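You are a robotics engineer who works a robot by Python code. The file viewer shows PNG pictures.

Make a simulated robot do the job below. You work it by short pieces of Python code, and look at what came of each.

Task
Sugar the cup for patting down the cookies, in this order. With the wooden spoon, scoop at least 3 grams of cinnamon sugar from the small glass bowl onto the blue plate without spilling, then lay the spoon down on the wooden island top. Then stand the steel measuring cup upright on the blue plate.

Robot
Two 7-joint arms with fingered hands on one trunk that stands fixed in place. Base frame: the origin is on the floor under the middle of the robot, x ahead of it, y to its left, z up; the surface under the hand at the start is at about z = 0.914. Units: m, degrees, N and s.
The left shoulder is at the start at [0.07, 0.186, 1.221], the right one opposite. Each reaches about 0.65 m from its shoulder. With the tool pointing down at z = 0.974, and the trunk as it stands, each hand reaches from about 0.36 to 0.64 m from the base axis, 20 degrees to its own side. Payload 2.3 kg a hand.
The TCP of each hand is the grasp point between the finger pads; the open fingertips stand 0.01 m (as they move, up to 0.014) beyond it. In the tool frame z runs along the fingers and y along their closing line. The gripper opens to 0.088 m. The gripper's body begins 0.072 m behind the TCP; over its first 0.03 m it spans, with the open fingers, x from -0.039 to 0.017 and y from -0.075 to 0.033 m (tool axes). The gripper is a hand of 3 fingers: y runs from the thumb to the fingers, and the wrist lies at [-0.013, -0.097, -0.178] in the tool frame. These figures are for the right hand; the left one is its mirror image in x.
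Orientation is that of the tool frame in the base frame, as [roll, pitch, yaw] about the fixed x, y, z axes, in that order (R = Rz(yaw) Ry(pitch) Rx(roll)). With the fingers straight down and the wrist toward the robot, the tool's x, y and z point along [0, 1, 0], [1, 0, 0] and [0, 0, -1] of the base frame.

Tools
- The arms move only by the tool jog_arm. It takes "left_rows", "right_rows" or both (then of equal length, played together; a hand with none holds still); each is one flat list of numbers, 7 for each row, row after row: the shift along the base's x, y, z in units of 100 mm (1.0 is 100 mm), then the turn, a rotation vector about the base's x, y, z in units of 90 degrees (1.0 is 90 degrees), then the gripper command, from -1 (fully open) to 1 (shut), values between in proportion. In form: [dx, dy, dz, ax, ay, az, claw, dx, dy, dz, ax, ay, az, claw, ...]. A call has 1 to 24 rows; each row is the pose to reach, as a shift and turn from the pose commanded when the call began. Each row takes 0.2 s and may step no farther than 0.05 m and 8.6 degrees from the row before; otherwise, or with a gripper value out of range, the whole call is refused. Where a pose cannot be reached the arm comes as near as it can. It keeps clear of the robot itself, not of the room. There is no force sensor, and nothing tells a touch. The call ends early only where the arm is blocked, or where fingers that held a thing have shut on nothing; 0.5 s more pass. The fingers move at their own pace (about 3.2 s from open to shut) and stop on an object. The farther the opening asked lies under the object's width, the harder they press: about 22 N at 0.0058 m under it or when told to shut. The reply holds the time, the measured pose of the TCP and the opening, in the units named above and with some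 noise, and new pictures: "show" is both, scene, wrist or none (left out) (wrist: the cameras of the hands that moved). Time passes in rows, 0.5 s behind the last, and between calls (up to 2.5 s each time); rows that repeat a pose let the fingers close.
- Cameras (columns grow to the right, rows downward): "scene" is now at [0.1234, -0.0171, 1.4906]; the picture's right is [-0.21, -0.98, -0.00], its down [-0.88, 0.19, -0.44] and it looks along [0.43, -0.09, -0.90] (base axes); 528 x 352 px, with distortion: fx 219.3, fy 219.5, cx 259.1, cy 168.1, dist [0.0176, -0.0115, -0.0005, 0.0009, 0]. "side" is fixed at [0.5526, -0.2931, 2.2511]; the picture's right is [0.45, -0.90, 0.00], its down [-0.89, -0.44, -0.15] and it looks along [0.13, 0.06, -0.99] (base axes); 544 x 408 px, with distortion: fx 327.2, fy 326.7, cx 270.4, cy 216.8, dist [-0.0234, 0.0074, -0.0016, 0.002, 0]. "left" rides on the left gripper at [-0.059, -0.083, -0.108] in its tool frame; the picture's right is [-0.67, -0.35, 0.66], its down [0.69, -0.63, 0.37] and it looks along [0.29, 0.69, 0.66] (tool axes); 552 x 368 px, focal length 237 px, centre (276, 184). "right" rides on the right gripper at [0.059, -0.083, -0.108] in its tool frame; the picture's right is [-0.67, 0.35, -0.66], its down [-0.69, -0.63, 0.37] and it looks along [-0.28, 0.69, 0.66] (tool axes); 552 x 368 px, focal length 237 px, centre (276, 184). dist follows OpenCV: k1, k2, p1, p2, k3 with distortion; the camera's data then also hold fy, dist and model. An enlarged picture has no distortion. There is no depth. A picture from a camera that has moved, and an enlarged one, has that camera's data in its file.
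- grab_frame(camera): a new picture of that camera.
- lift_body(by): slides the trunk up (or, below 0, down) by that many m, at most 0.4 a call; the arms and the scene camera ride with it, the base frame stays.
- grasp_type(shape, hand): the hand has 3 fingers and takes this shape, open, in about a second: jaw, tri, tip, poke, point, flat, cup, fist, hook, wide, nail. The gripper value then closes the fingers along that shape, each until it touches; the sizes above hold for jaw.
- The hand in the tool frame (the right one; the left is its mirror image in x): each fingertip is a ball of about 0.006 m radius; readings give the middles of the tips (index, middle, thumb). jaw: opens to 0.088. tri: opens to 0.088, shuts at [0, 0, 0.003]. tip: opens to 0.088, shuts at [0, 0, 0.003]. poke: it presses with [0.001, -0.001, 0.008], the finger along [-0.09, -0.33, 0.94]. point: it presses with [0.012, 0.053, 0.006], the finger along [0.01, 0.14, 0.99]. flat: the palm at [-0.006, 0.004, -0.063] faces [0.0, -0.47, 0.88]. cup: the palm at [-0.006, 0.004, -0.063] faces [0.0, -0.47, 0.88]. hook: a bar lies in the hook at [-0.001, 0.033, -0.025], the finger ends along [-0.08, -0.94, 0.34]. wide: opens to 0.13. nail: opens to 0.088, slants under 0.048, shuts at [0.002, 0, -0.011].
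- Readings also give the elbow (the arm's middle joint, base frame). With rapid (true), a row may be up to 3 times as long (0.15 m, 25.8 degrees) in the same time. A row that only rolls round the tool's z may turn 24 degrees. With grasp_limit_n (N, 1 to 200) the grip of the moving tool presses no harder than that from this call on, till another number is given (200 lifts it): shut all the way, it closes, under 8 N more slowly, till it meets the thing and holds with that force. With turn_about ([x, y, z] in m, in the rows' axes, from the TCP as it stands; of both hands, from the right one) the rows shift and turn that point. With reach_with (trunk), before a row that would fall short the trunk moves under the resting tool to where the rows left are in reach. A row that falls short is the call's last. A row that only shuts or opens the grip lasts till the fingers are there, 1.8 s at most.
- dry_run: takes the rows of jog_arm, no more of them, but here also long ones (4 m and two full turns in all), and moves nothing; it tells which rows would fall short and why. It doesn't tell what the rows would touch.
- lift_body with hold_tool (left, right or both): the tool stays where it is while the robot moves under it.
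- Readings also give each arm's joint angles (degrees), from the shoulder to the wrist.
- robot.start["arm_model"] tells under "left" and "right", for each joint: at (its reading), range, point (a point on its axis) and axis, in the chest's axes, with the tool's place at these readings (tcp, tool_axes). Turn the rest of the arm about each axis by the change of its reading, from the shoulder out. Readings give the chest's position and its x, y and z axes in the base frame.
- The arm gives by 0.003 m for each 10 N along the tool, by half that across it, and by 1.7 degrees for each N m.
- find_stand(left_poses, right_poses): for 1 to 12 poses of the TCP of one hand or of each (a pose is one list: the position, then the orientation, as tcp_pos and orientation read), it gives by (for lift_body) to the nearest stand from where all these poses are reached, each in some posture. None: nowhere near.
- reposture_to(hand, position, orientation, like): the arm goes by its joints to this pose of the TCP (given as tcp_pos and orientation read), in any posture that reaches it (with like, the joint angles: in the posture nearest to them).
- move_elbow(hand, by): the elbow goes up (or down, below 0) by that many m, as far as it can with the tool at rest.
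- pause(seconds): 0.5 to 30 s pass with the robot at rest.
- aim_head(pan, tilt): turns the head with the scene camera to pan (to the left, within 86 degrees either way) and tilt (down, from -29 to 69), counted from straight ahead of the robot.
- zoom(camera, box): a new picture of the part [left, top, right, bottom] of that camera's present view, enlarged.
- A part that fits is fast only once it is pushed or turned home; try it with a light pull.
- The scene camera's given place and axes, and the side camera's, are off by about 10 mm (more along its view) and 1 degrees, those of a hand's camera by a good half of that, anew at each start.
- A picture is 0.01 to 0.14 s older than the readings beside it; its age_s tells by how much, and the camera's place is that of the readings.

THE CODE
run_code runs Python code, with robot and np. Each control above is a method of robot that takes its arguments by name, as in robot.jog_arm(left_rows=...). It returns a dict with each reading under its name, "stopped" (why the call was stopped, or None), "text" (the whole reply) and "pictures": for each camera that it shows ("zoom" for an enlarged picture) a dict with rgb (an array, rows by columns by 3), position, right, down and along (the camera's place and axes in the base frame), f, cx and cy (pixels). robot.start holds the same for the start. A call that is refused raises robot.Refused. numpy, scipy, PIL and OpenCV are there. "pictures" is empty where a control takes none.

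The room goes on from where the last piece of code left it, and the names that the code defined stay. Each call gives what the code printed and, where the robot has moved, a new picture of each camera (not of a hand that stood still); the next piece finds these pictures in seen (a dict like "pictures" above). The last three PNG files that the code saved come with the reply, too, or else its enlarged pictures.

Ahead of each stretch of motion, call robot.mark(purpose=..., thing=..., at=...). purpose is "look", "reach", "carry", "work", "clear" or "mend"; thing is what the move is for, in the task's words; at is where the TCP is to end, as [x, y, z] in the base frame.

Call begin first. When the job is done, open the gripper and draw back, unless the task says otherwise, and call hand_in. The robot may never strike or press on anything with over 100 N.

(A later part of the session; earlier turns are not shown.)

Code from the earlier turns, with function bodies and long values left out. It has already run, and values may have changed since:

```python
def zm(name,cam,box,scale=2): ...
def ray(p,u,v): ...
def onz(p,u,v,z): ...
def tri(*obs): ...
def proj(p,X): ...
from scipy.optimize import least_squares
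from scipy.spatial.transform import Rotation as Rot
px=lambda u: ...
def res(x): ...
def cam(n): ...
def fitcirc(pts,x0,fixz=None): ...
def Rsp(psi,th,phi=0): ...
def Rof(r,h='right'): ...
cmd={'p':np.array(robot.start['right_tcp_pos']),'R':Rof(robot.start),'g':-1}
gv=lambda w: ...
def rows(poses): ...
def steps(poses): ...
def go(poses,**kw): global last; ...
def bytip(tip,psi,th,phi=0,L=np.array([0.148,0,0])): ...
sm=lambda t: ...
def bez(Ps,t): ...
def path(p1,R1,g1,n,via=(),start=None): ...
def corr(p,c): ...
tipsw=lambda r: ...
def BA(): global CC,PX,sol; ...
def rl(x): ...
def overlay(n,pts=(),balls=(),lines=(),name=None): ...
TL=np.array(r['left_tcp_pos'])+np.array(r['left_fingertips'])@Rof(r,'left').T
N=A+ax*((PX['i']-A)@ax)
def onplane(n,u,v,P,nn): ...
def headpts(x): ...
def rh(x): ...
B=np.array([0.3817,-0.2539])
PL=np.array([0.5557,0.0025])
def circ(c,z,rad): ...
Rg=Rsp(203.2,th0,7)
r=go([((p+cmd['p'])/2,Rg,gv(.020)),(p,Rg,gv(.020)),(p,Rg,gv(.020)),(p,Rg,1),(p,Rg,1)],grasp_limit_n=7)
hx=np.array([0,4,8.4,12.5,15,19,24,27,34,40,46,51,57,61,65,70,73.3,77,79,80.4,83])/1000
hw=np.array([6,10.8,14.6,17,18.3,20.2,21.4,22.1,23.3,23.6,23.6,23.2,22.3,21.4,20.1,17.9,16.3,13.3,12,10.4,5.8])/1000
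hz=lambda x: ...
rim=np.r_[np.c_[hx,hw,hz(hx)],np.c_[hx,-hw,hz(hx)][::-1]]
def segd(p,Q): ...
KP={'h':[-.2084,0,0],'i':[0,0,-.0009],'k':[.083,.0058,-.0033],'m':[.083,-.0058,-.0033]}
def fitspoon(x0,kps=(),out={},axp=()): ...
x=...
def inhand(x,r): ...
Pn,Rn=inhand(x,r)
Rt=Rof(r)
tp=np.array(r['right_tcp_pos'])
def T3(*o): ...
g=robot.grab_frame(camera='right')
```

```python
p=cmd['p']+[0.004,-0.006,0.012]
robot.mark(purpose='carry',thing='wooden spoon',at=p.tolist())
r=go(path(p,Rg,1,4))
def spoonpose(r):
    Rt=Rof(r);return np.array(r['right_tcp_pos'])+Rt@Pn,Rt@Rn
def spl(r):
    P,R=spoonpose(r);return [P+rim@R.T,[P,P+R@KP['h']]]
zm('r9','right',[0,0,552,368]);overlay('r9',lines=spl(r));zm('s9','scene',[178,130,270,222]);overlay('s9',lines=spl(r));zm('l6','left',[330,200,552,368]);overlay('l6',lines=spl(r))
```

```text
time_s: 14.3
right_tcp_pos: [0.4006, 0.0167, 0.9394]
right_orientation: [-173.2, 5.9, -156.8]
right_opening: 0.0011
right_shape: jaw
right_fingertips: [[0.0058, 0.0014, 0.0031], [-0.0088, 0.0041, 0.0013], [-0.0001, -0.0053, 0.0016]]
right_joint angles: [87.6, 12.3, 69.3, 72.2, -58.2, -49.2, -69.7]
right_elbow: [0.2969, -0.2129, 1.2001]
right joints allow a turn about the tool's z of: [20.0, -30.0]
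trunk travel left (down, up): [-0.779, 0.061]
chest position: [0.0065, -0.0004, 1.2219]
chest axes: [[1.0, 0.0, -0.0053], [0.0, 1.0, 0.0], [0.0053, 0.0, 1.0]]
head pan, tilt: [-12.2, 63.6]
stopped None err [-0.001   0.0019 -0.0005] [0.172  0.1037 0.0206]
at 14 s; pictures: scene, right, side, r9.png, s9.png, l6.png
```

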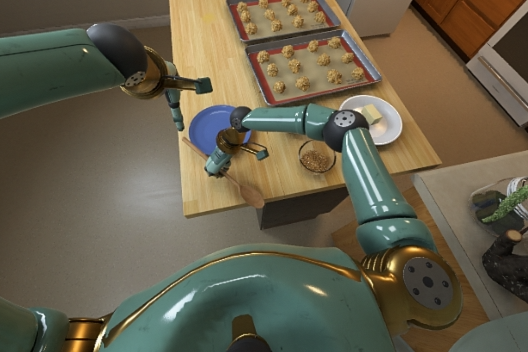

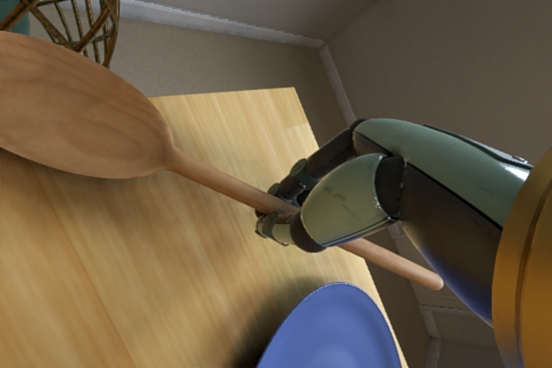

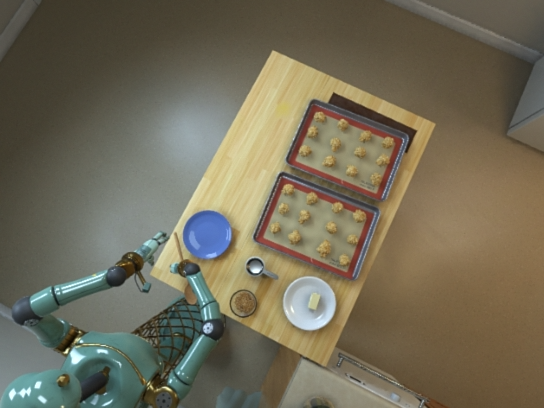

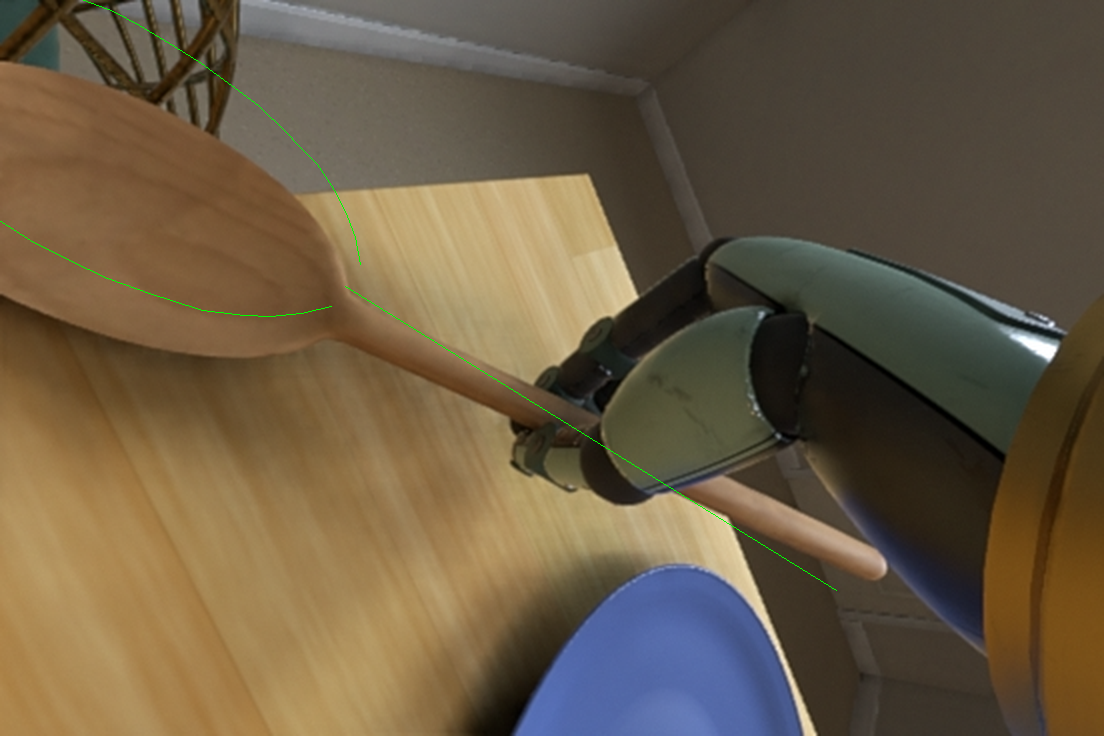

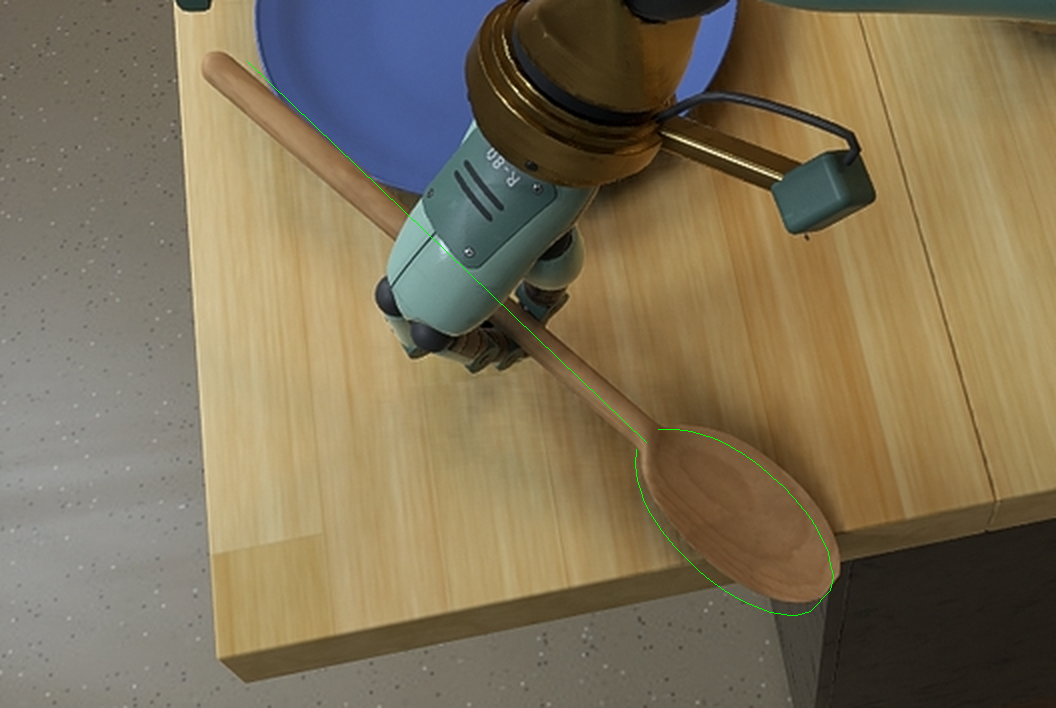

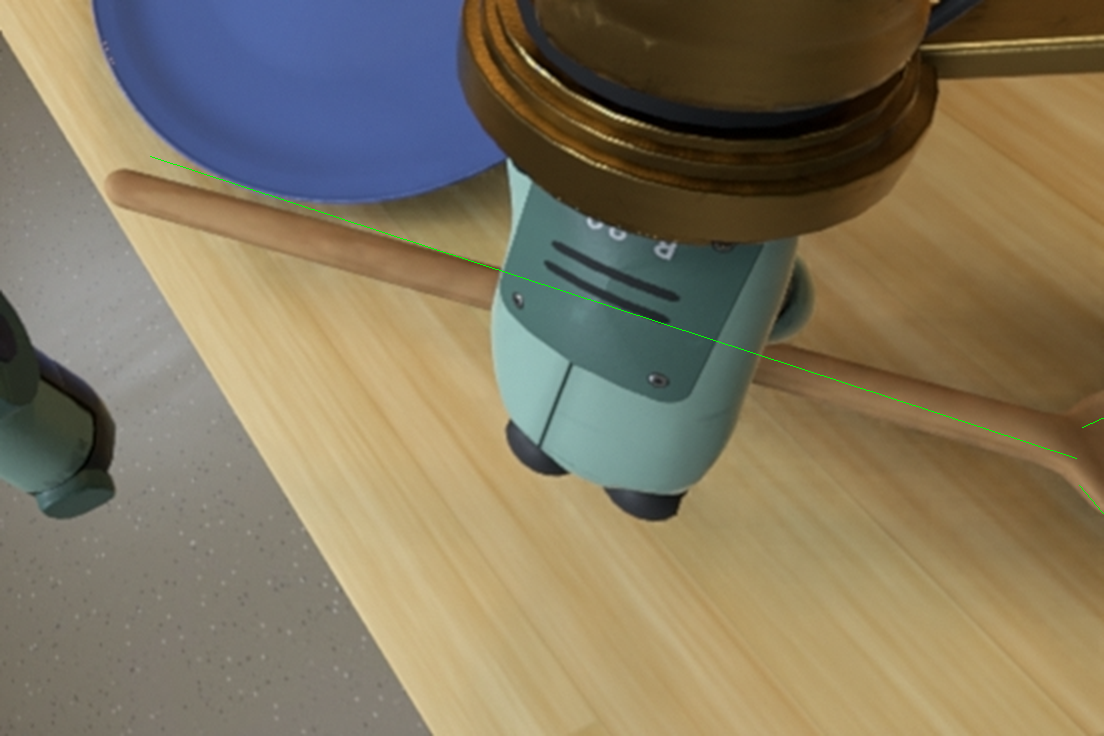

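```python
x=fitspoon(x,kps=[('h','r9',868,564),('h','s9',219,69),('h','l6',127,190),('i','r9',343,319),('i','s9',652,442),('i','l6',1072,443)],
out={'r9':[(50,69),(160,105),(240,150),(300,200),(330,243),(240,357),(160,352),(80,332),(20,306),(300,349)],'s9':[(700,426),(760,452),(810,495),(836,540),(790,601),(740,582),(690,548),(655,505)]})
Pn,Rn=inhand(x,r)
for k in KP:print(k,x[:3]+Rsp(*x[3:])@KP[k])
print('axis z along head',[(s_,(x[:3]+Rsp(*x[3:])@[s_,0,0]).round(4).tolist()) for s_ in(.03,.04,.05,.06,.07)])
Rh=Rsp(203,6,15);Gh=np.array([.416,-.010,.936])
L=np.array([.163,.015,-.05])
seq=[(np.array([.405,-.015,.927]),Rsp(190,6,7),1),(Gh-Rh@[0,.005,-.02],Rh,-1),(Gh-Rh@[0,.033,-.025],Rh,-1),(Gh-Rh@[0,.033,-.025]+[0,0,.05],Rh,1),
(np.array([.40,-.2,1.02]),Rsp(140,20),1),
 bytip([*(B+[0,-.02]),0.99],90,55,0,L),bytip([*(B+[0,-.02]),0.921],90,60,0,L),bytip([*(B+[0,.03]),0.924],90,36,0,L),bytip([*(B+[0,.04]),0.96],90,12,0,L),bytip([*(B+[0,.04]),1.0],90,0,0,L),
 bytip([.56,.04,.99],90,0,0,L),bytip([.56,.04,.95],90,15,0,L),bytip([.56,.03,.935],90,40,-45,L),bytip([.363,.104,.93],110,10,0,L)]
print(robot.dry_run(right_rows=rows(seq))['text'])
```

```text
spoon [  0.348   -0.024    0.9346 219.6183  13.6068 -14.1337] rms 0.7912518829211639 1.8566247697960059
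neck in tool [ 0.0645 -0.0167  0.0001] axis [ 0.9515 -0.2564  0.1697] euler [-22.4433  -9.7723 -15.0818] at x=0 [ 0.      0.0007 -0.0114]
h [0.504  0.1052 0.9836]
i [ 0.348  -0.0243  0.9355]
k [ 0.2819 -0.0724  0.9196]
m [ 0.2896 -0.0806  0.9168]
axis z along head [(0.03, [0.3255, -0.0425, 0.9276]), (0.04, [0.318, -0.0487, 0.9252]), (0.05, [0.3105, -0.0549, 0.9229]), (0.06, [0.303, -0.0611, 0.9205]), (0.07, [0.2956, -0.0673, 0.9182])]
every row is in reach
right fingertips at the last pose, as now bent (base frame): [[0.406, -0.052, 0.905], [0.413, -0.065, 0.909], [0.401, -0.06, 0.907]]
at 14 s; pictures: scene, side
```

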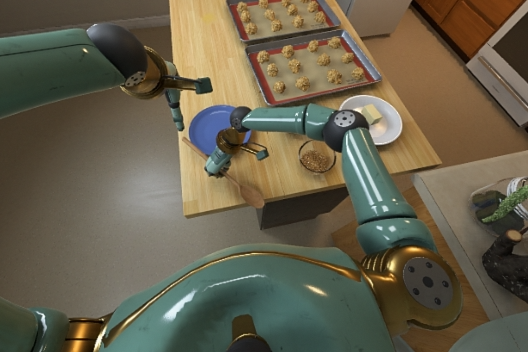

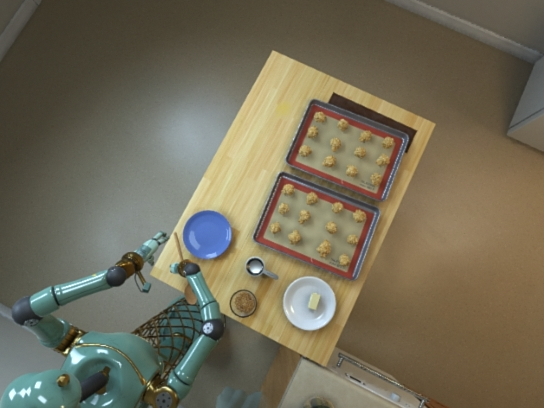

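```python
p=np.array([.4055,.010,.927]);Rg=Rsp(191,6,7)
robot.mark(purpose='mend',thing='wooden spoon',at=p.tolist())
r=go(path(p,Rg,1,7,via=[[.405,.011,.939]]))
zm('r9','right',[0,0,552,368]);overlay('r9',lines=spl(r));zm('s9','scene',[178,130,270,222]);overlay('s9',lines=spl(r));zm('l6','left',[330,200,552,368]);overlay('l6',lines=spl(r))
```

```text
time_s: 16.0
right_tcp_pos: [0.4045, 0.0108, 0.9263]
right_orientation: [-173.1, 5.7, -168.9]
right_opening: 0.0
right_shape: jaw
right_fingertips: [[0.0057, 0.0028, 0.0022], [-0.0088, 0.0041, 0.0013], [0.0007, -0.0049, 0.0027]]
right_joint angles: [89.1, 13.8, 63.7, 76.8, -61.3, -38.9, -55.7]
right_elbow: [0.2961, -0.2197, 1.2103]
right joints allow a turn about the tool's z of: [10.0, -40.0]
trunk travel left (down, up): [-0.779, 0.061]
chest position: [0.0065, -0.0004, 1.2219]
chest axes: [[1.0, 0.0, -0.0053], [0.0, 1.0, 0.0], [0.0053, 0.0, 1.0]]
head pan, tilt: [-12.2, 63.6]
stopped None err [-0.001   0.0008 -0.0007] [0.0401 0.3135 0.1102]
at 16 s; pictures: scene, right, side, r9.png, s9.png, l6.png
```

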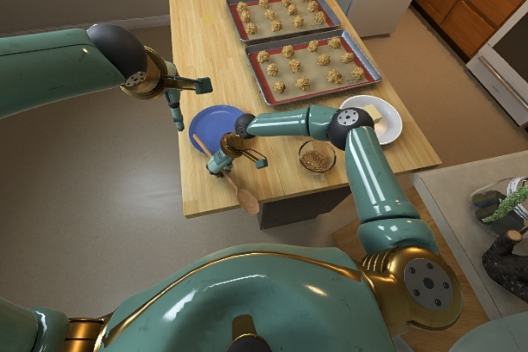

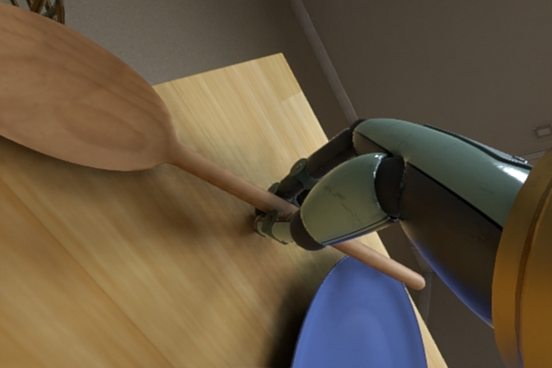

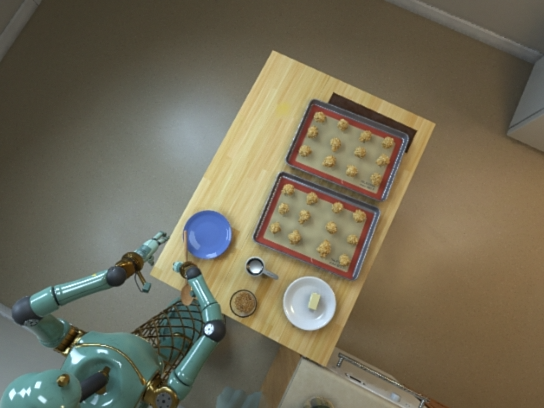

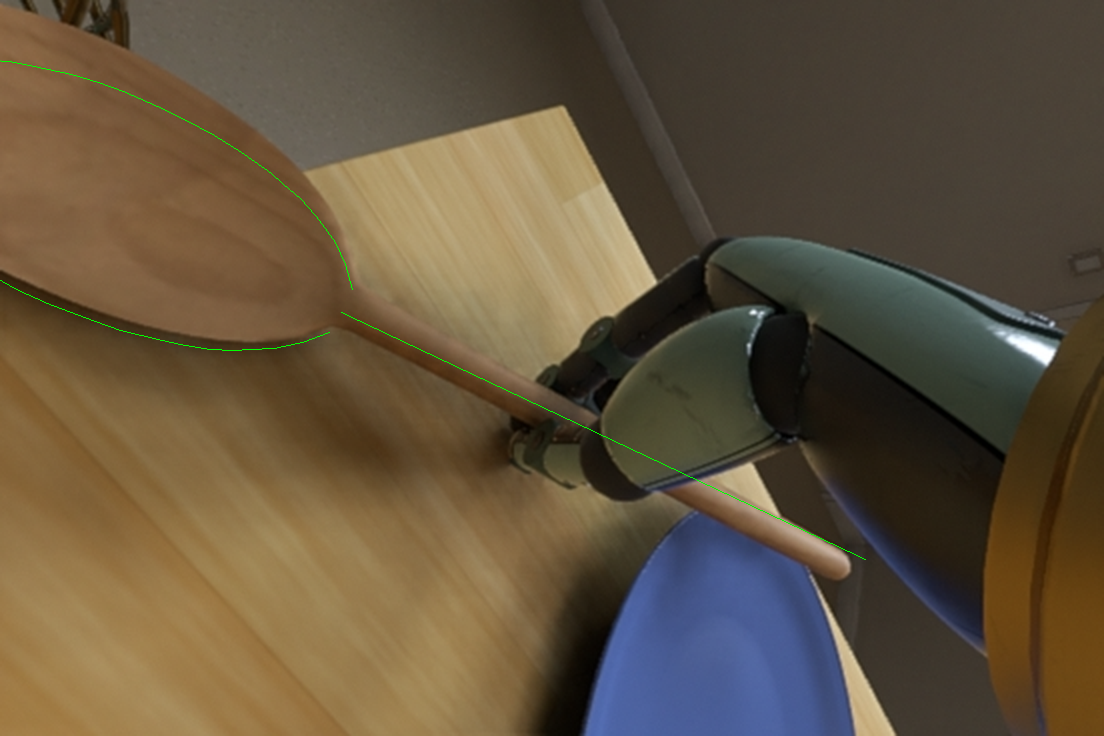

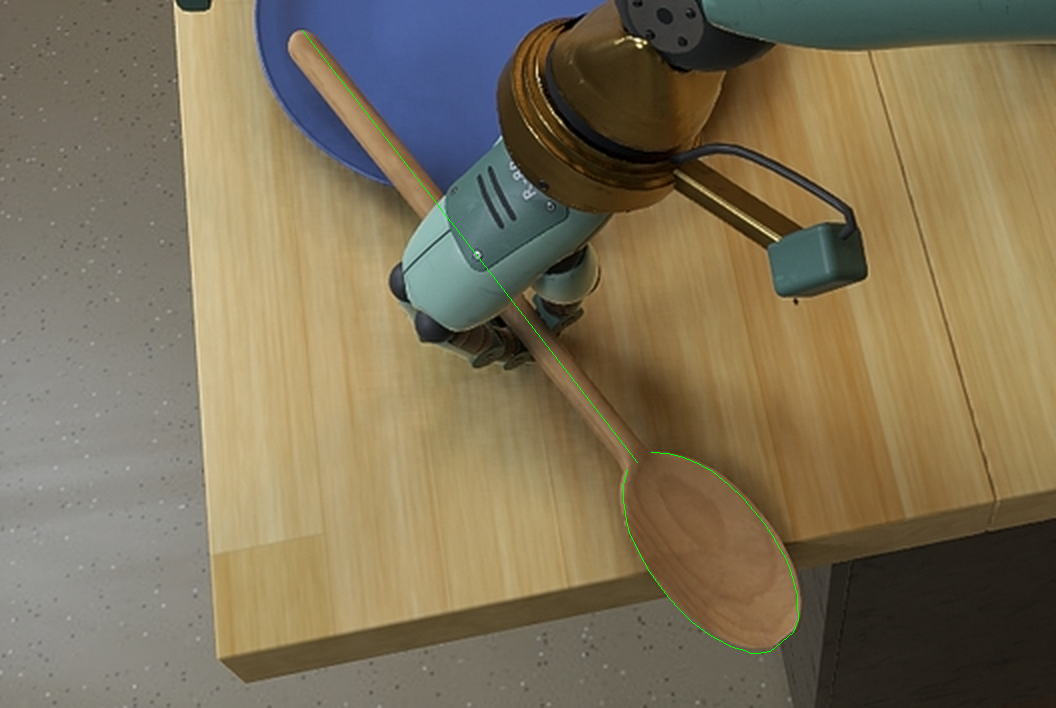

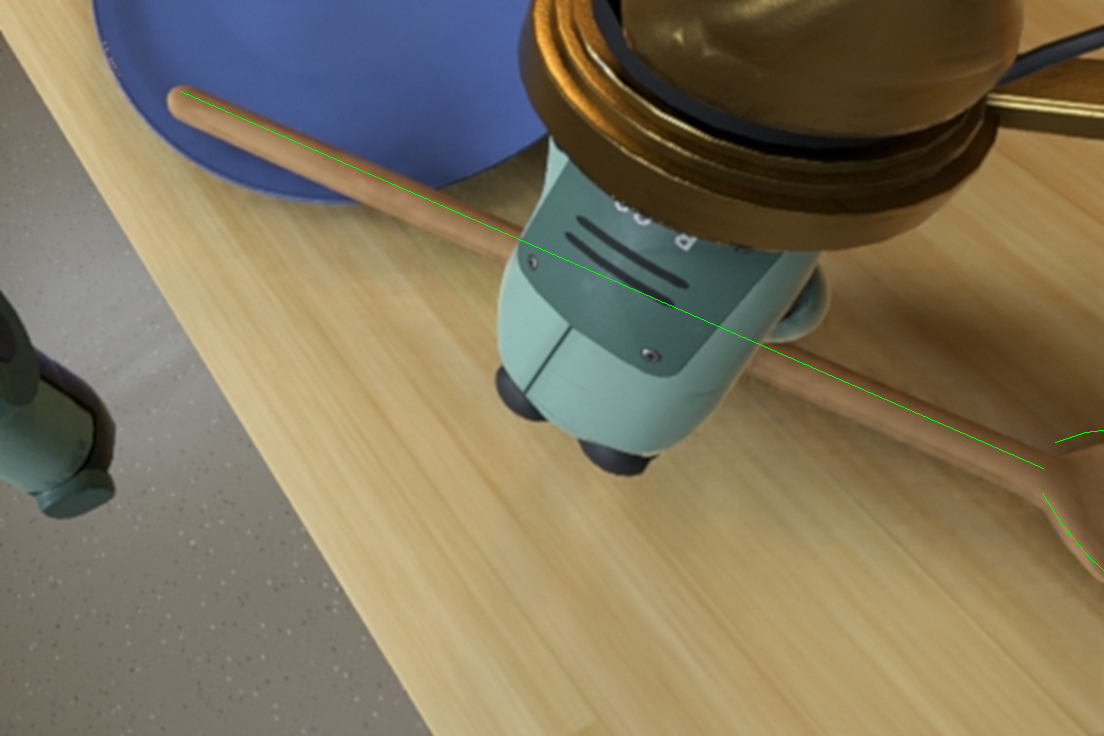

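```python
p=cmd['p'];p2=np.array([.4125,.014,.940]);R2=Rsp(202,6,10)
robot.mark(purpose='mend',thing='wooden spoon',at=p2.tolist())
P=[(p,Rg,gv(.008)),(p,Rg,gv(.013)),(p,Rg,gv(.018)),(p,Rg,gv(.024))]
P+=path(p2,R2,gv(.048),5,start=P[-1])
r=go(P)
zm('r9','right',[0,0,552,368]);zm('s9','scene',[178,130,270,222]);zm('l6','left',[330,200,552,368])
```

```text
time_s: 19.3
right_tcp_pos: [0.4112, 0.0155, 0.9395]
right_orientation: [-169.9, 6.0, -158.1]
right_opening: 0.0456
right_shape: jaw
right_fingertips: [[0.0046, 0.0299, 0.0032], [-0.009, 0.0297, 0.0026], [-0.0017, -0.0295, 0.0027]]
right_joint angles: [89.2, 9.4, 67.0, 68.8, -58.3, -49.5, -68.0]
right_elbow: [0.2972, -0.1999, 1.2064]
right joints allow a turn about the tool's z of: [20.0, -30.0]
trunk travel left (down, up): [-0.779, 0.061]
chest position: [0.0065, -0.0, 1.2219]
chest axes: [[1.0, 0.0, -0.0053], [0.0, 1.0, -0.0003], [0.0053, 0.0003, 1.0]]
head pan, tilt: [-12.2, 63.6]
stopped None err [-0.0013  0.0015 -0.0005] [-0.0922 -0.0372 -0.1105]
at 19 s; pictures: scene, right, side, r9.png, s9.png, l6.png
```

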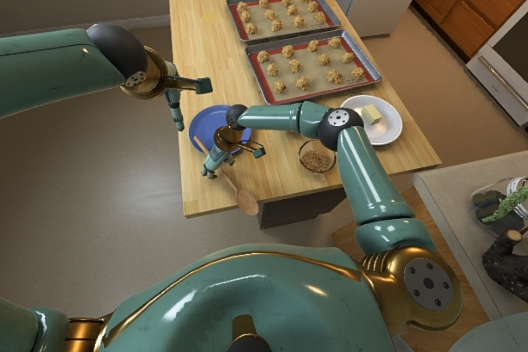

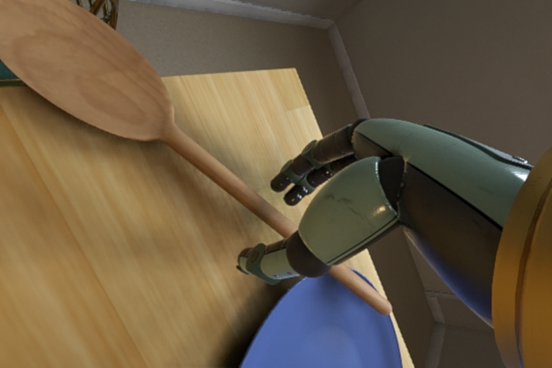

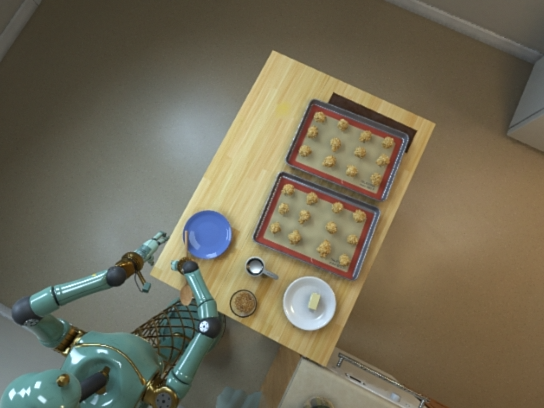

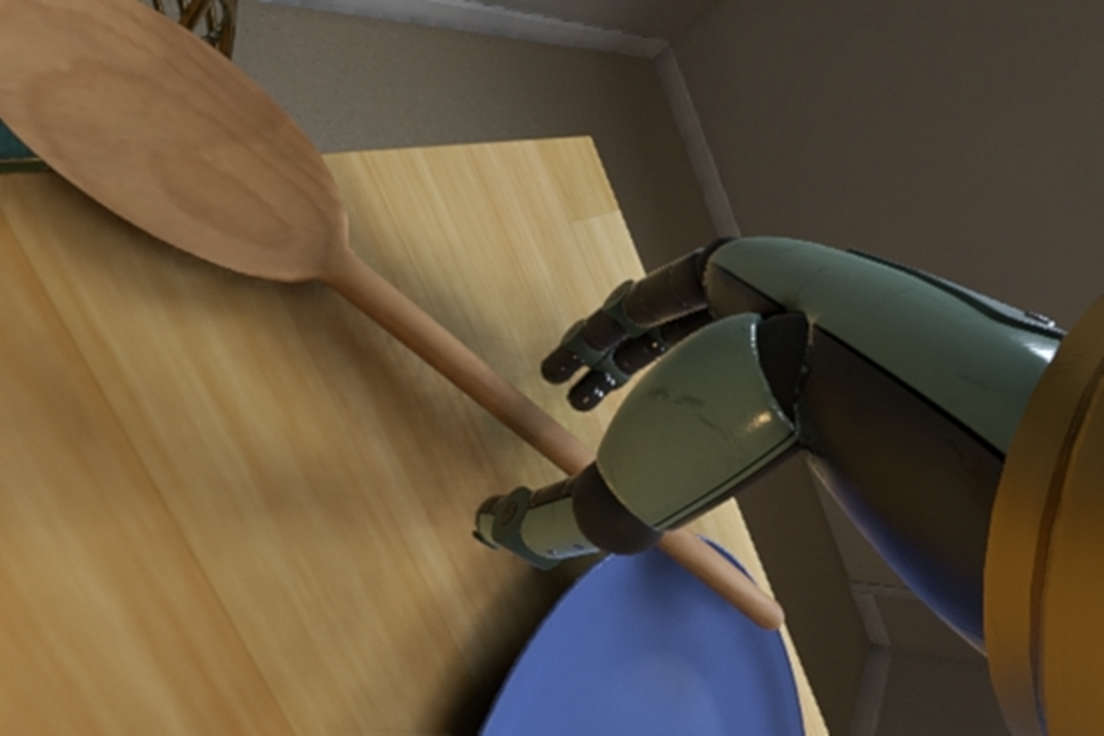

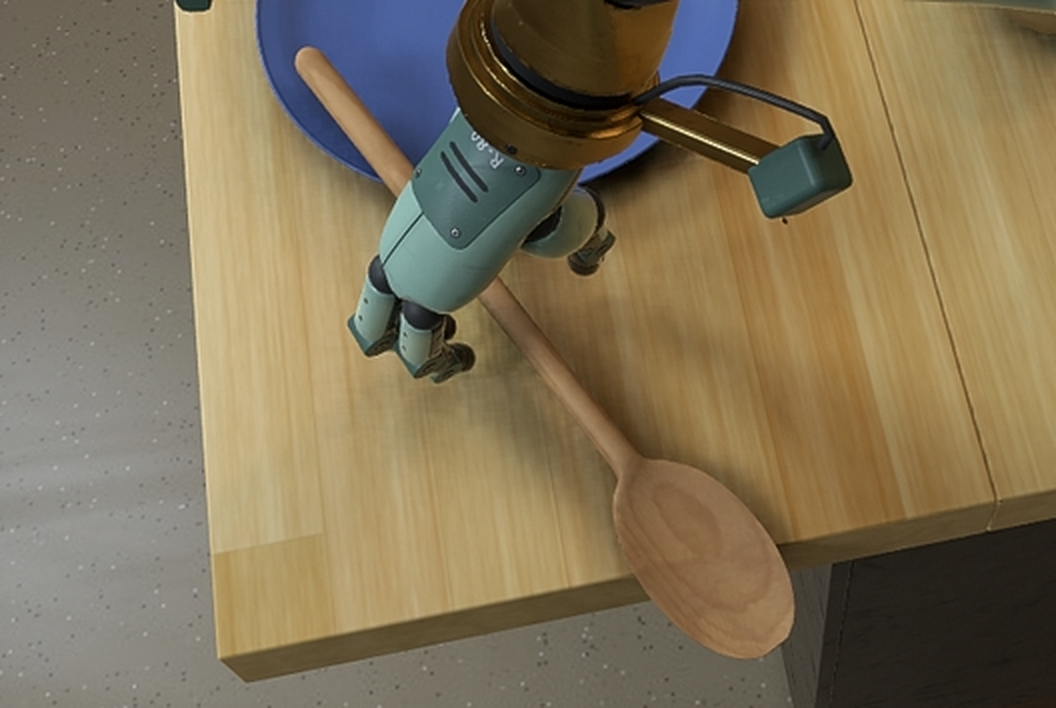

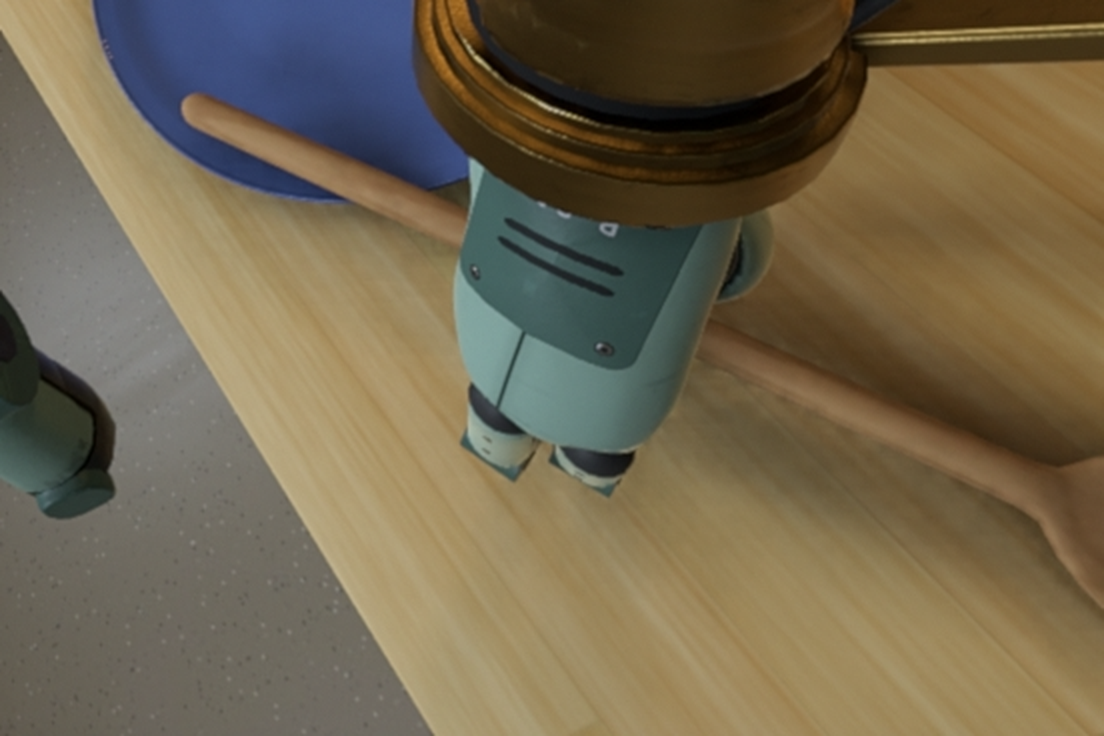

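```python
x=fitspoon([.342,-.017,.925,206,6,5],kps=[('h','r9',768,613),('h','s9',311,63),('h','l6',201,113),('i','r9',336,263),('i','s9',630,467),('i','l6',1050,492),('k','s9',762,656),('m','s9',787,637)],
out={'r9':[(170,18),(230,61),(290,113),(325,160),(343,200),(280,282),(200,259),(120,218),(50,167),(5,124)],'s9':[(680,463),(730,495),(770,548),(793,600),(730,654),(680,624),(640,581),(616,530)]})
robot.mark(purpose='reach',thing='wooden spoon',at=[.422,-.012,.92])
r=robot.grasp_type(shape='hook',hand='right');cmd['g']=-1
print('\n'.join(l for l in r['text'].split('\n') if not l.startswith('left')))
Pn,Rn=inhand(x,r);T=tipsw(r)
zm('r10','right',[170,90,400,290]);overlay('r10',balls=T,lines=spl(r));zm('s10','scene',[190,145,255,200]);overlay('s10',balls=T,lines=spl(r));zm('l6','left',[330,200,552,368])
```

```text
spoon [  0.3423  -0.0145   0.9231 206.8693   6.5869 -11.769 ] rms 0.5739199839967667 1.3082796753146053
time_s: 20.9
right_tcp_pos: [0.4108, 0.0153, 0.94]
right_orientation: [-169.9, 6.0, -158.1]
right_opening: 0.0401
right_shape: hook
right_fingertips: [[0.0066, 0.0287, -0.013], [-0.0093, 0.0331, -0.0072], [0.0409, 0.0414, -0.035]]
right_joint angles: [89.3, 9.4, 67.0, 69.1, -58.3, -49.4, -67.8]
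right_elbow: [0.298, -0.2044, 1.2087]
trunk travel left (down, up): [-0.779, 0.061]
chest position: [0.0064, -0.0002, 1.2219]
chest axes: [[1.0, 0.0, -0.0053], [0.0, 1.0, -0.0002], [0.0053, 0.0002, 1.0]]
head pan, tilt: [-12.2, 63.6]
neck in tool [ 0.076  -0.0005  0.0093] axis [ 0.9962 -0.0829  0.0256] euler [-22.3533  -1.4646  -4.7541] at x=0 [0.     0.0058 0.0073]
at 21 s; pictures: scene, right, side, r10.png, s10.png, l6.png
```

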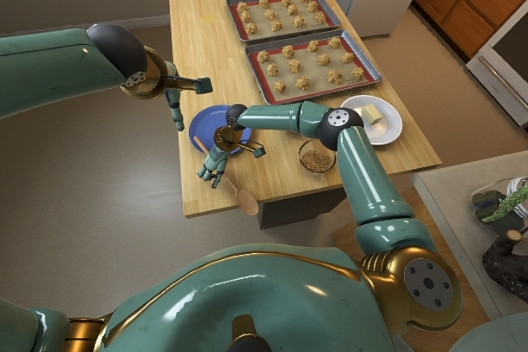

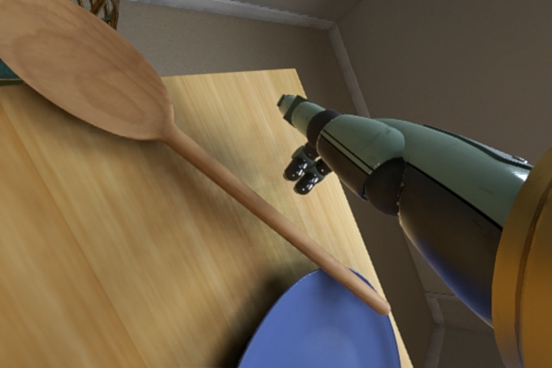

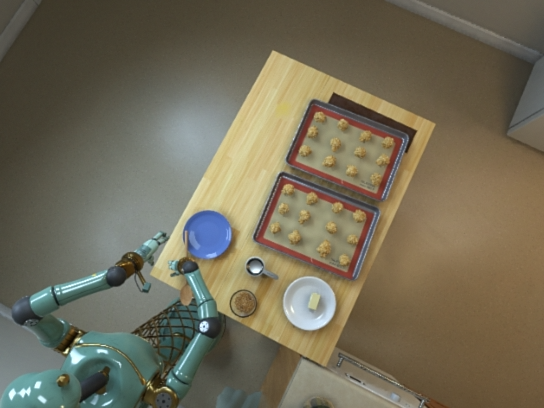

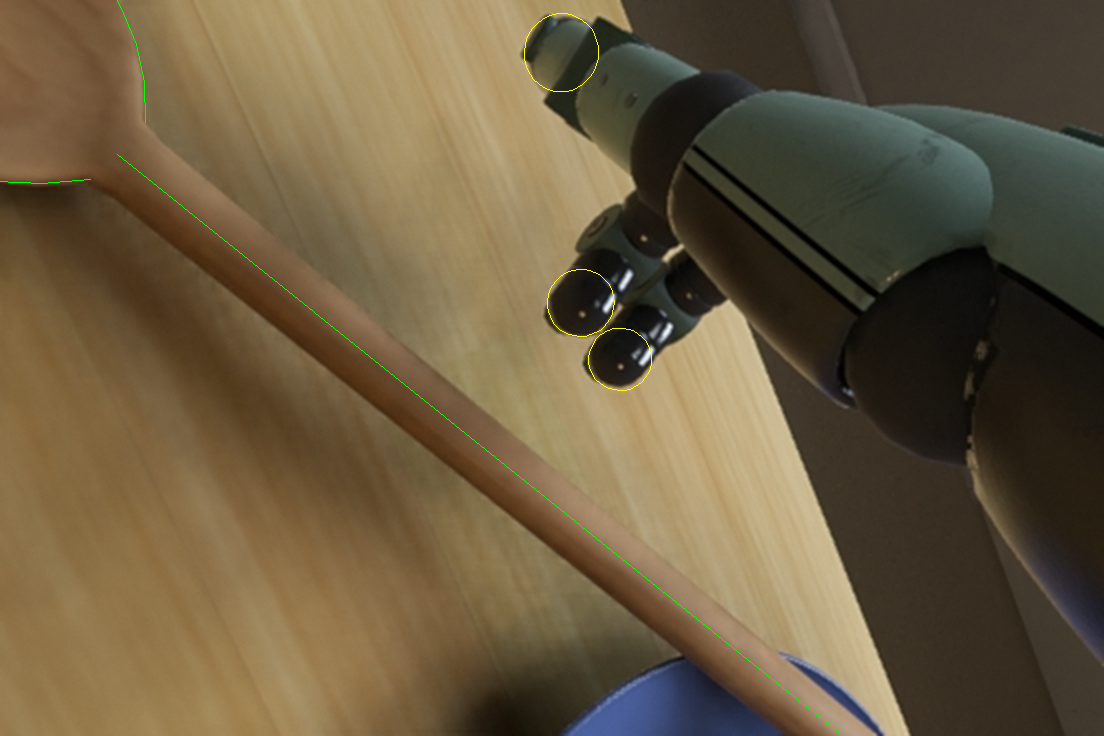

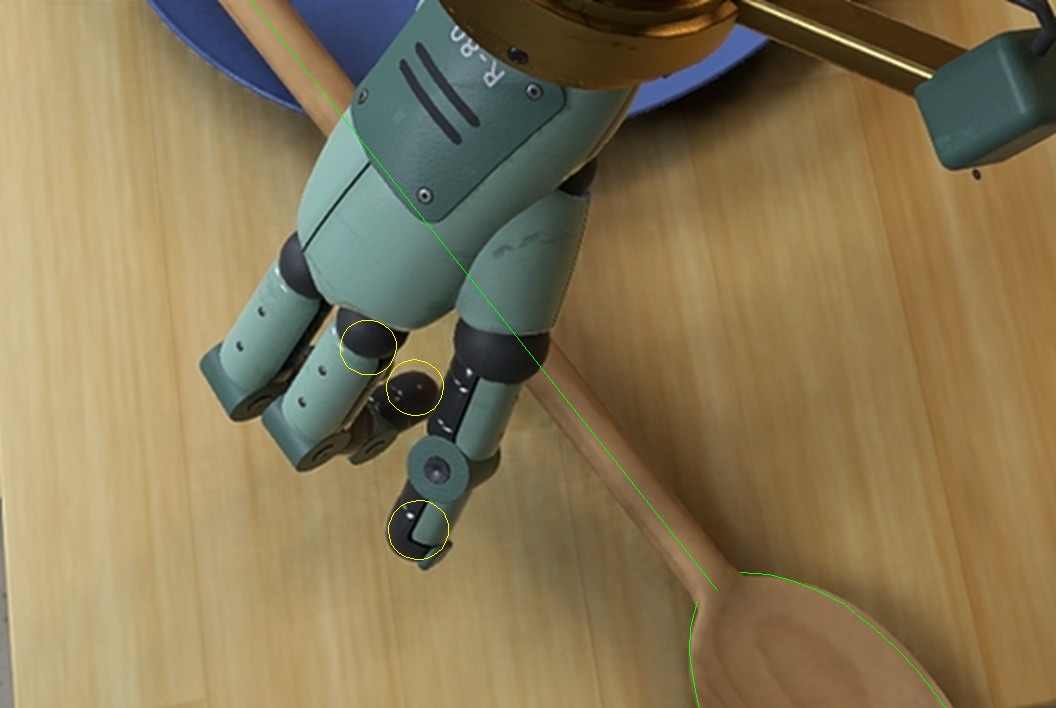

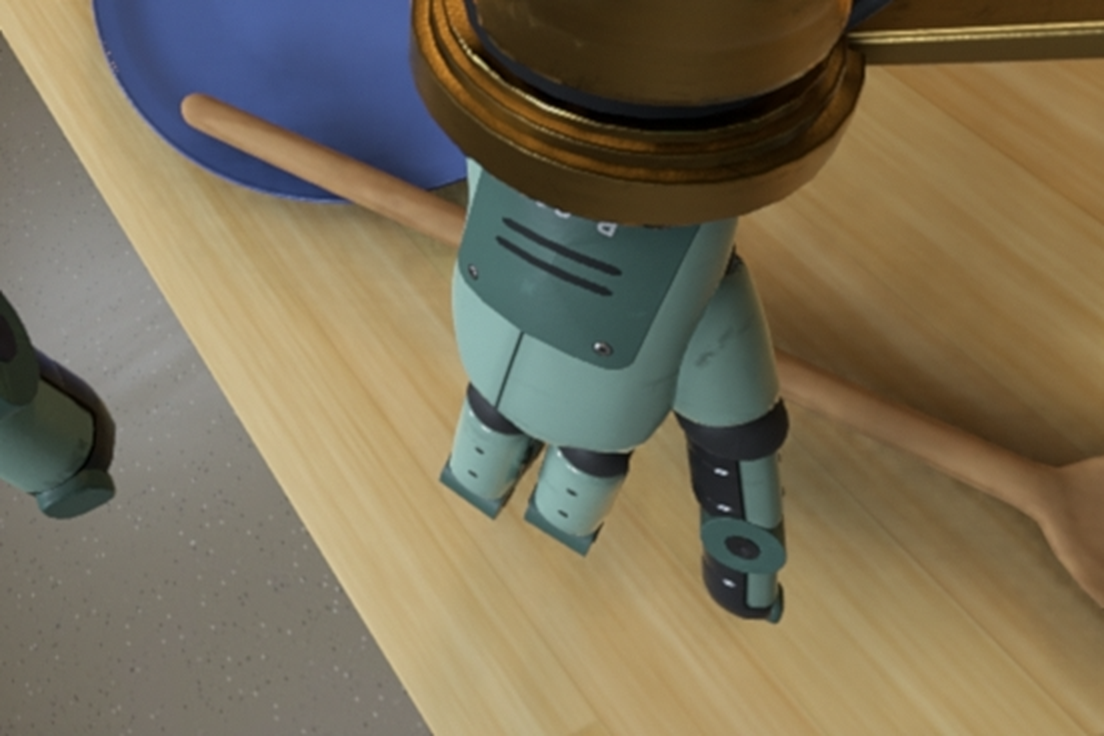

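```python
Rt=Rof(r);tp=np.array(r['right_tcp_pos'])
thIP=T3(('r10',590,75),('s10',452,466),('l6',742,553));thM=T3(('r10',700,145),('s10',502,335),('l6',737,412));thC=T3(('r10',950,360),('s10',560,160))
print(thIP,thM,thC,T3(('r10',600,225),('s10',372,446)))
caps={'idx':([.0066,.0287,-.013],[.0078,.0423,-.018],.0058),'mid':([-.0093,.0331,-.0078],[-.009,.048,-.013],.0058),
'th1':([.041,.0414,-.035],thIP[0]/1000,.0065),'th2':(thIP[0]/1000,thM[0]/1000,.0075),'th3':(thM[0]/1000,thC[0]/1000,.011)}
Rs=Rsp(*x[3:]);ax=Rs[:,0];N=x[:3].copy()
def clear(p,R):
    o={}
    for k,(a,b,rad) in caps.items():
        Q=p+np.linspace(a,b,8)@R.T;D=Q-N;D=D-np.outer(D@ax,ax)
        rimd=np.hypot(np.maximum(np.linalg.norm(Q[:,:2]-PL,axis=1)-.0987,0),Q[:,2]-.933).min()-rad
        o[k]=np.round(np.array([np.linalg.norm(D,axis=1).min()-rad-.0056,Q[:,2].min()-rad-.914,rimd])*1000,1).tolist()
    return o
for s_,dpsi,th,ph,over in [(.085,-12,18,0,0),(.085,-12,18,0,.004),(.085,-12,15,0,.004),(.085,-12,15,10,.004),(.09,-15,15,0,.004),(.09,-15,15,-10,.004),(.09,-8,14,0,.004)]:
    R=Rsp(x[3]+dpsi,th,ph);Gs=N-s_*ax;m=R@np.array([-.001,.031,-.0104]);yh=Rsp(x[3],0)[:,1]
    p=Gs-m-yh*over;p[2]=.9215-(R@caps['mid'][0])[2]
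    print(s_,dpsi,th,ph,over,p,clear(p,R))
```

```text
(array([ 36.7806,  31.0317, -43.1303]), np.float64(0.0037)) (array([ 25.6357,   4.8226, -61.2235]), np.float64(0.0007)) (array([  7.6191, -25.0646, -80.2991]), np.float64(0.0011)) (array([ 13.2847,  42.4158, -17.7719]), np.float64(0.0006))
0.085 -12 18 0 0 [ 0.4278 -0.0057  0.9112] {'idx': [-1.8, 1.7, 43.1], 'mid': [0.4, 1.7, 30.1], 'th1': [4.2, 11.3, 78.0], 'th2': [3.2, 19.4, 70.8], 'th3': [21.2, 36.5, 65.9]}
0.085 -12 18 0 0.004 [ 0.4296 -0.0093  0.9112] {'idx': [-2.9, 1.7, 41.0], 'mid': [-0.8, 1.7, 27.8], 'th1': [1.5, 11.3, 76.0], 'th2': [1.2, 19.4, 69.5], 'th3': [23.2, 36.5, 64.8]}
0.085 -12 15 0 0.004 [ 0.4291 -0.0095  0.9116] {'idx': [-3.8, 2.6, 40.8], 'mid': [-0.8, 1.7, 27.8], 'th1': [3.5, 14.3, 75.3], 'th2': [3.7, 22.2, 68.5], 'th3': [25.4, 39.1, 63.8]}
0.085 -12 15 10 0.004 [ 0.428  -0.0111  0.9172] {'idx': [-3.3, 3.3, 40.9], 'mid': [0.2, 1.7, 27.5], 'th1': [6.3, 12.5, 76.9], 'th2': [5.9, 22.0, 72.3], 'th3': [25.1, 43.0, 68.8]}
0.09 -15 15 0 0.004 [ 0.4319 -0.0077  0.9116] {'idx': [-3.1, 2.6, 36.9], 'mid': [-0.4, 1.7, 23.8], 'th1': [4.5, 14.3, 71.7], 'th2': [4.0, 22.2, 65.8], 'th3': [23.8, 39.1, 61.5]}
0.09 -15 15 -10 0.004 [ 0.4328 -0.0052  0.9061] {'idx': [-3.9, 1.8, 36.9], 'mid': [-1.7, 1.7, 24.1], 'th1': [1.5, 15.2, 70.1], 'th2': [1.6, 21.3, 61.6], 'th3': [24.4, 33.5, 55.4]}
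0.09 -8 14 0 0.004 [ 0.4354 -0.0065  0.9117] {'idx': [-3.9, 2.9, 36.3], 'mid': [-0.2, 1.7, 24.5], 'th1': [1.8, 15.2, 69.8], 'th2': [3.3, 23.1, 61.9], 'th3': [27.1, 39.9, 57.2]}
at 21 s; pictures: none, as the robot has not moved
```

```python
def hookpose(s_,dpsi,th,ph,over,zc=.9213):
    R=Rsp(x[3]+dpsi,th,ph);Gs=N-s_*ax;m=R@np.array([-.001,.031,-.0104]);yh=Rsp(x[3],0)[:,1]
    p=Gs-m-yh*over;p[2]=zc-(R@caps['mid'][0])[2];return p,R
for a in [(.10,-12,20,10,-.016),(.10,-12,20,10,0),(.10,-12,20,10,.006),(.10,-12,19,14,.008),(.10,-8,19,14,.008),(.104,-12,19,12,.008)]:
    p,R=hookpose(*a);print(a,p,clear(p,R))
off=np.array([.0013,-.0015,.0004])
p,R=hookpose(.102,-12,19,12,-.016,.9225)
P=path(p+off,R,-1,7);print(steps(P))
for q in P:print(clear(q[0]-off,q[1]))
print(robot.dry_run(right_rows=rows(P))['text'])
print(p+R@[-.013,-.097,-.178],TL)
```

```text
(0.1, -12, 20, 10, -0.016) [0.4327 0.0136 0.9163] {'idx': [8.6, 1.6, 41.5], 'mid': [9.8, 1.5, 29.7], 'th1': [20.5, 7.4, 77.0], 'th2': [16.1, 17.1, 70.5], 'th3': [18.4, 38.4, 66.4]}
(0.1, -12, 20, 10, 0) [ 0.4399 -0.0007  0.9163] {'idx': [0.6, 1.6, 31.7], 'mid': [2.6, 1.5, 19.3], 'th1': [5.7, 7.4, 67.6], 'th2': [4.4, 17.1, 63.0], 'th3': [18.2, 38.4, 59.8]}
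(0.1, -12, 20, 10, 0.006) [ 0.4426 -0.0061  0.9163] {'idx': [-0.2, 1.6, 28.4], 'mid': [1.9, 1.5, 15.9], 'th1': [0.9, 7.4, 64.3], 'th2': [-0.1, 17.1, 60.3], 'th3': [20.0, 38.4, 57.5]}
(0.1, -12, 19, 14, 0.008) [ 0.4428 -0.0083  0.9187] {'idx': [-0.3, 2.1, 27.2], 'mid': [2.2, 1.5, 14.7], 'th1': [1.1, 7.5, 63.6], 'th2': [0.3, 17.7, 60.4], 'th3': [21.1, 40.4, 58.1]}
(0.1, -8, 19, 14, 0.008) [ 0.445  -0.0076  0.9187] {'idx': [-0.4, 2.1, 26.9], 'mid': [2.2, 1.5, 15.1], 'th1': [-1.3, 7.5, 62.9], 'th2': [-1.5, 17.7, 59.2], 'th3': [22.2, 40.4, 56.6]}
(0.104, -12, 19, 12, 0.008) [ 0.4467 -0.0063  0.9176] {'idx': [-0.1, 2.0, 24.2], 'mid': [2.4, 1.5, 12.4], 'th1': [0.2, 7.9, 60.0], 'th2': [-0.6, 17.9, 56.5], 'th3': [20.9, 39.9, 54.1]}
(np.float64(0.00658777224095183), np.float64(3.226245708494909))
{'idx': [18.2, 25.6, 62.6], 'mid': [17.7, 21.6, 51.0], 'th1': [44.0, 40.1, 99.9], 'th2': [43.5, 49.4, 94.2], 'th3': [50.5, 69.5, 90.0]}
{'idx': [15.2, 22.1, 58.7], 'mid': [15.2, 18.7, 47.0], 'th1': [40.3, 35.4, 96.0], 'th2': [39.5, 44.8, 90.5], 'th3': [46.2, 65.3, 86.5]}
{'idx': [11.7, 17.5, 53.5], 'mid': [12.2, 14.7, 41.7], 'th1': [35.2, 29.0, 90.8], 'th2': [34.2, 38.6, 85.5], 'th3': [40.2, 59.6, 81.6]}
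{'idx': [8.9, 12.5, 48.2], 'mid': [9.9, 10.5, 36.4], 'th1': [29.9, 22.0, 85.2], 'th2': [28.6, 31.8, 80.0], 'th3': [33.6, 53.2, 76.3]}
{'idx': [7.6, 7.8, 43.8], 'mid': [8.9, 6.6, 31.9], 'th1': [25.6, 15.6, 80.4], 'th2': [23.5, 25.5, 75.0], 'th3': [27.5, 47.2, 71.3]}
{'idx': [7.6, 4.5, 40.9], 'mid': [8.9, 3.8, 29.0], 'th1': [22.9, 11.0, 77.0], 'th2': [19.9, 20.9, 71.5], 'th3': [22.9, 42.8, 67.8]}
{'idx': [7.9, 3.2, 39.8], 'mid': [9.1, 2.7, 27.9], 'th1': [21.9, 9.1, 75.7], 'th2': [18.4, 19.1, 70.1], 'th3': [21.2, 41.1, 66.4]}
every row is in reach
right fingertips at the last pose, as now bent (base frame): [[0.418, 0.043, 0.923], [0.434, 0.05, 0.922], [0.377, 0.049, 0.93]]
[ 0.3997 -0.0548  1.1067] [[0.4892 0.0597 1.1758]
 [0.4898 0.0731 1.1748]
 [0.3901 0.0646 1.1765]]
at 21 s; pictures: scene, side
```

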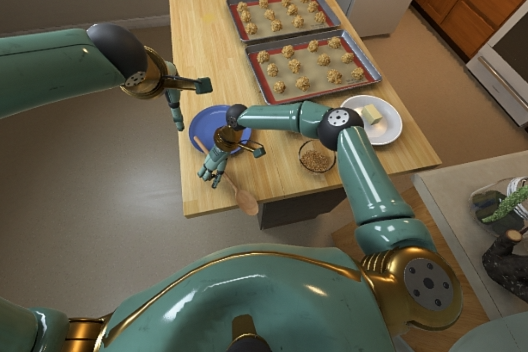

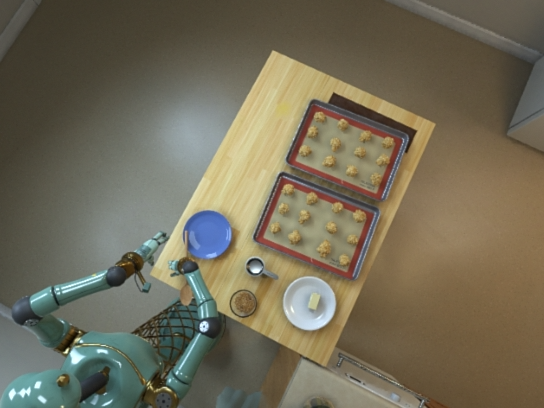

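```python
robot.mark(purpose='reach',thing='wooden spoon',at=hookpose(.102,-12,19,13,.007)[0].tolist())
r=go(P)
Pn,Rn=inhand(x,r);T=tipsw(r);print(clear(np.array(r['right_tcp_pos']),Rof(r)))
zm('r10','right',[170,60,420,290]);overlay('r10',balls=T,lines=spl(r));zm('s10','scene',[185,140,255,200]);overlay('s10',balls=T,lines=spl(r))
```

```text
time_s: 22.7
right_tcp_pos: [0.4337, 0.0158, 0.919]
right_orientation: [-168.3, 18.8, -165.3]
right_opening: 0.0397
right_shape: hook
right_fingertips: [[0.0072, 0.0285, -0.0143], [-0.0083, 0.0311, -0.0082], [0.0421, 0.041, -0.0347]]
right_joint angles: [91.7, 11.0, 57.1, 79.6, -76.9, -27.2, -46.9]
right_elbow: [0.2984, -0.2089, 1.2129]
right joints allow a turn about the tool's z of: [0.0, -50.0]
trunk travel left (down, up): [-0.779, 0.061]
chest position: [0.0065, -0.0001, 1.2234]
chest axes: [[1.0, 0.0, -0.0052], [0.0, 1.0, -0.0002], [0.0052, 0.0002, 1.0]]
head pan, tilt: [-12.2, 63.6]
stopped None err [-0.0017  0.0031 -0.0002] [ 0.2234  0.2658 -0.0721]
neck in tool [ 0.0897 -0.0131 -0.0328] axis [ 0.9562 -0.2465 -0.1576] euler [-27.3205   9.0701 -14.455 ] at x=0 [ 0.      0.01   -0.0181]
{'idx': [9.0, 3.6, 40.4], 'mid': [10.1, 3.1, 28.6], 'th1': [23.5, 9.8, 76.3], 'th2': [19.8, 19.7, 70.6], 'th3': [21.9, 41.6, 66.8]}
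at 23 s; pictures: scene, right, side, r10.png, s10.png
```

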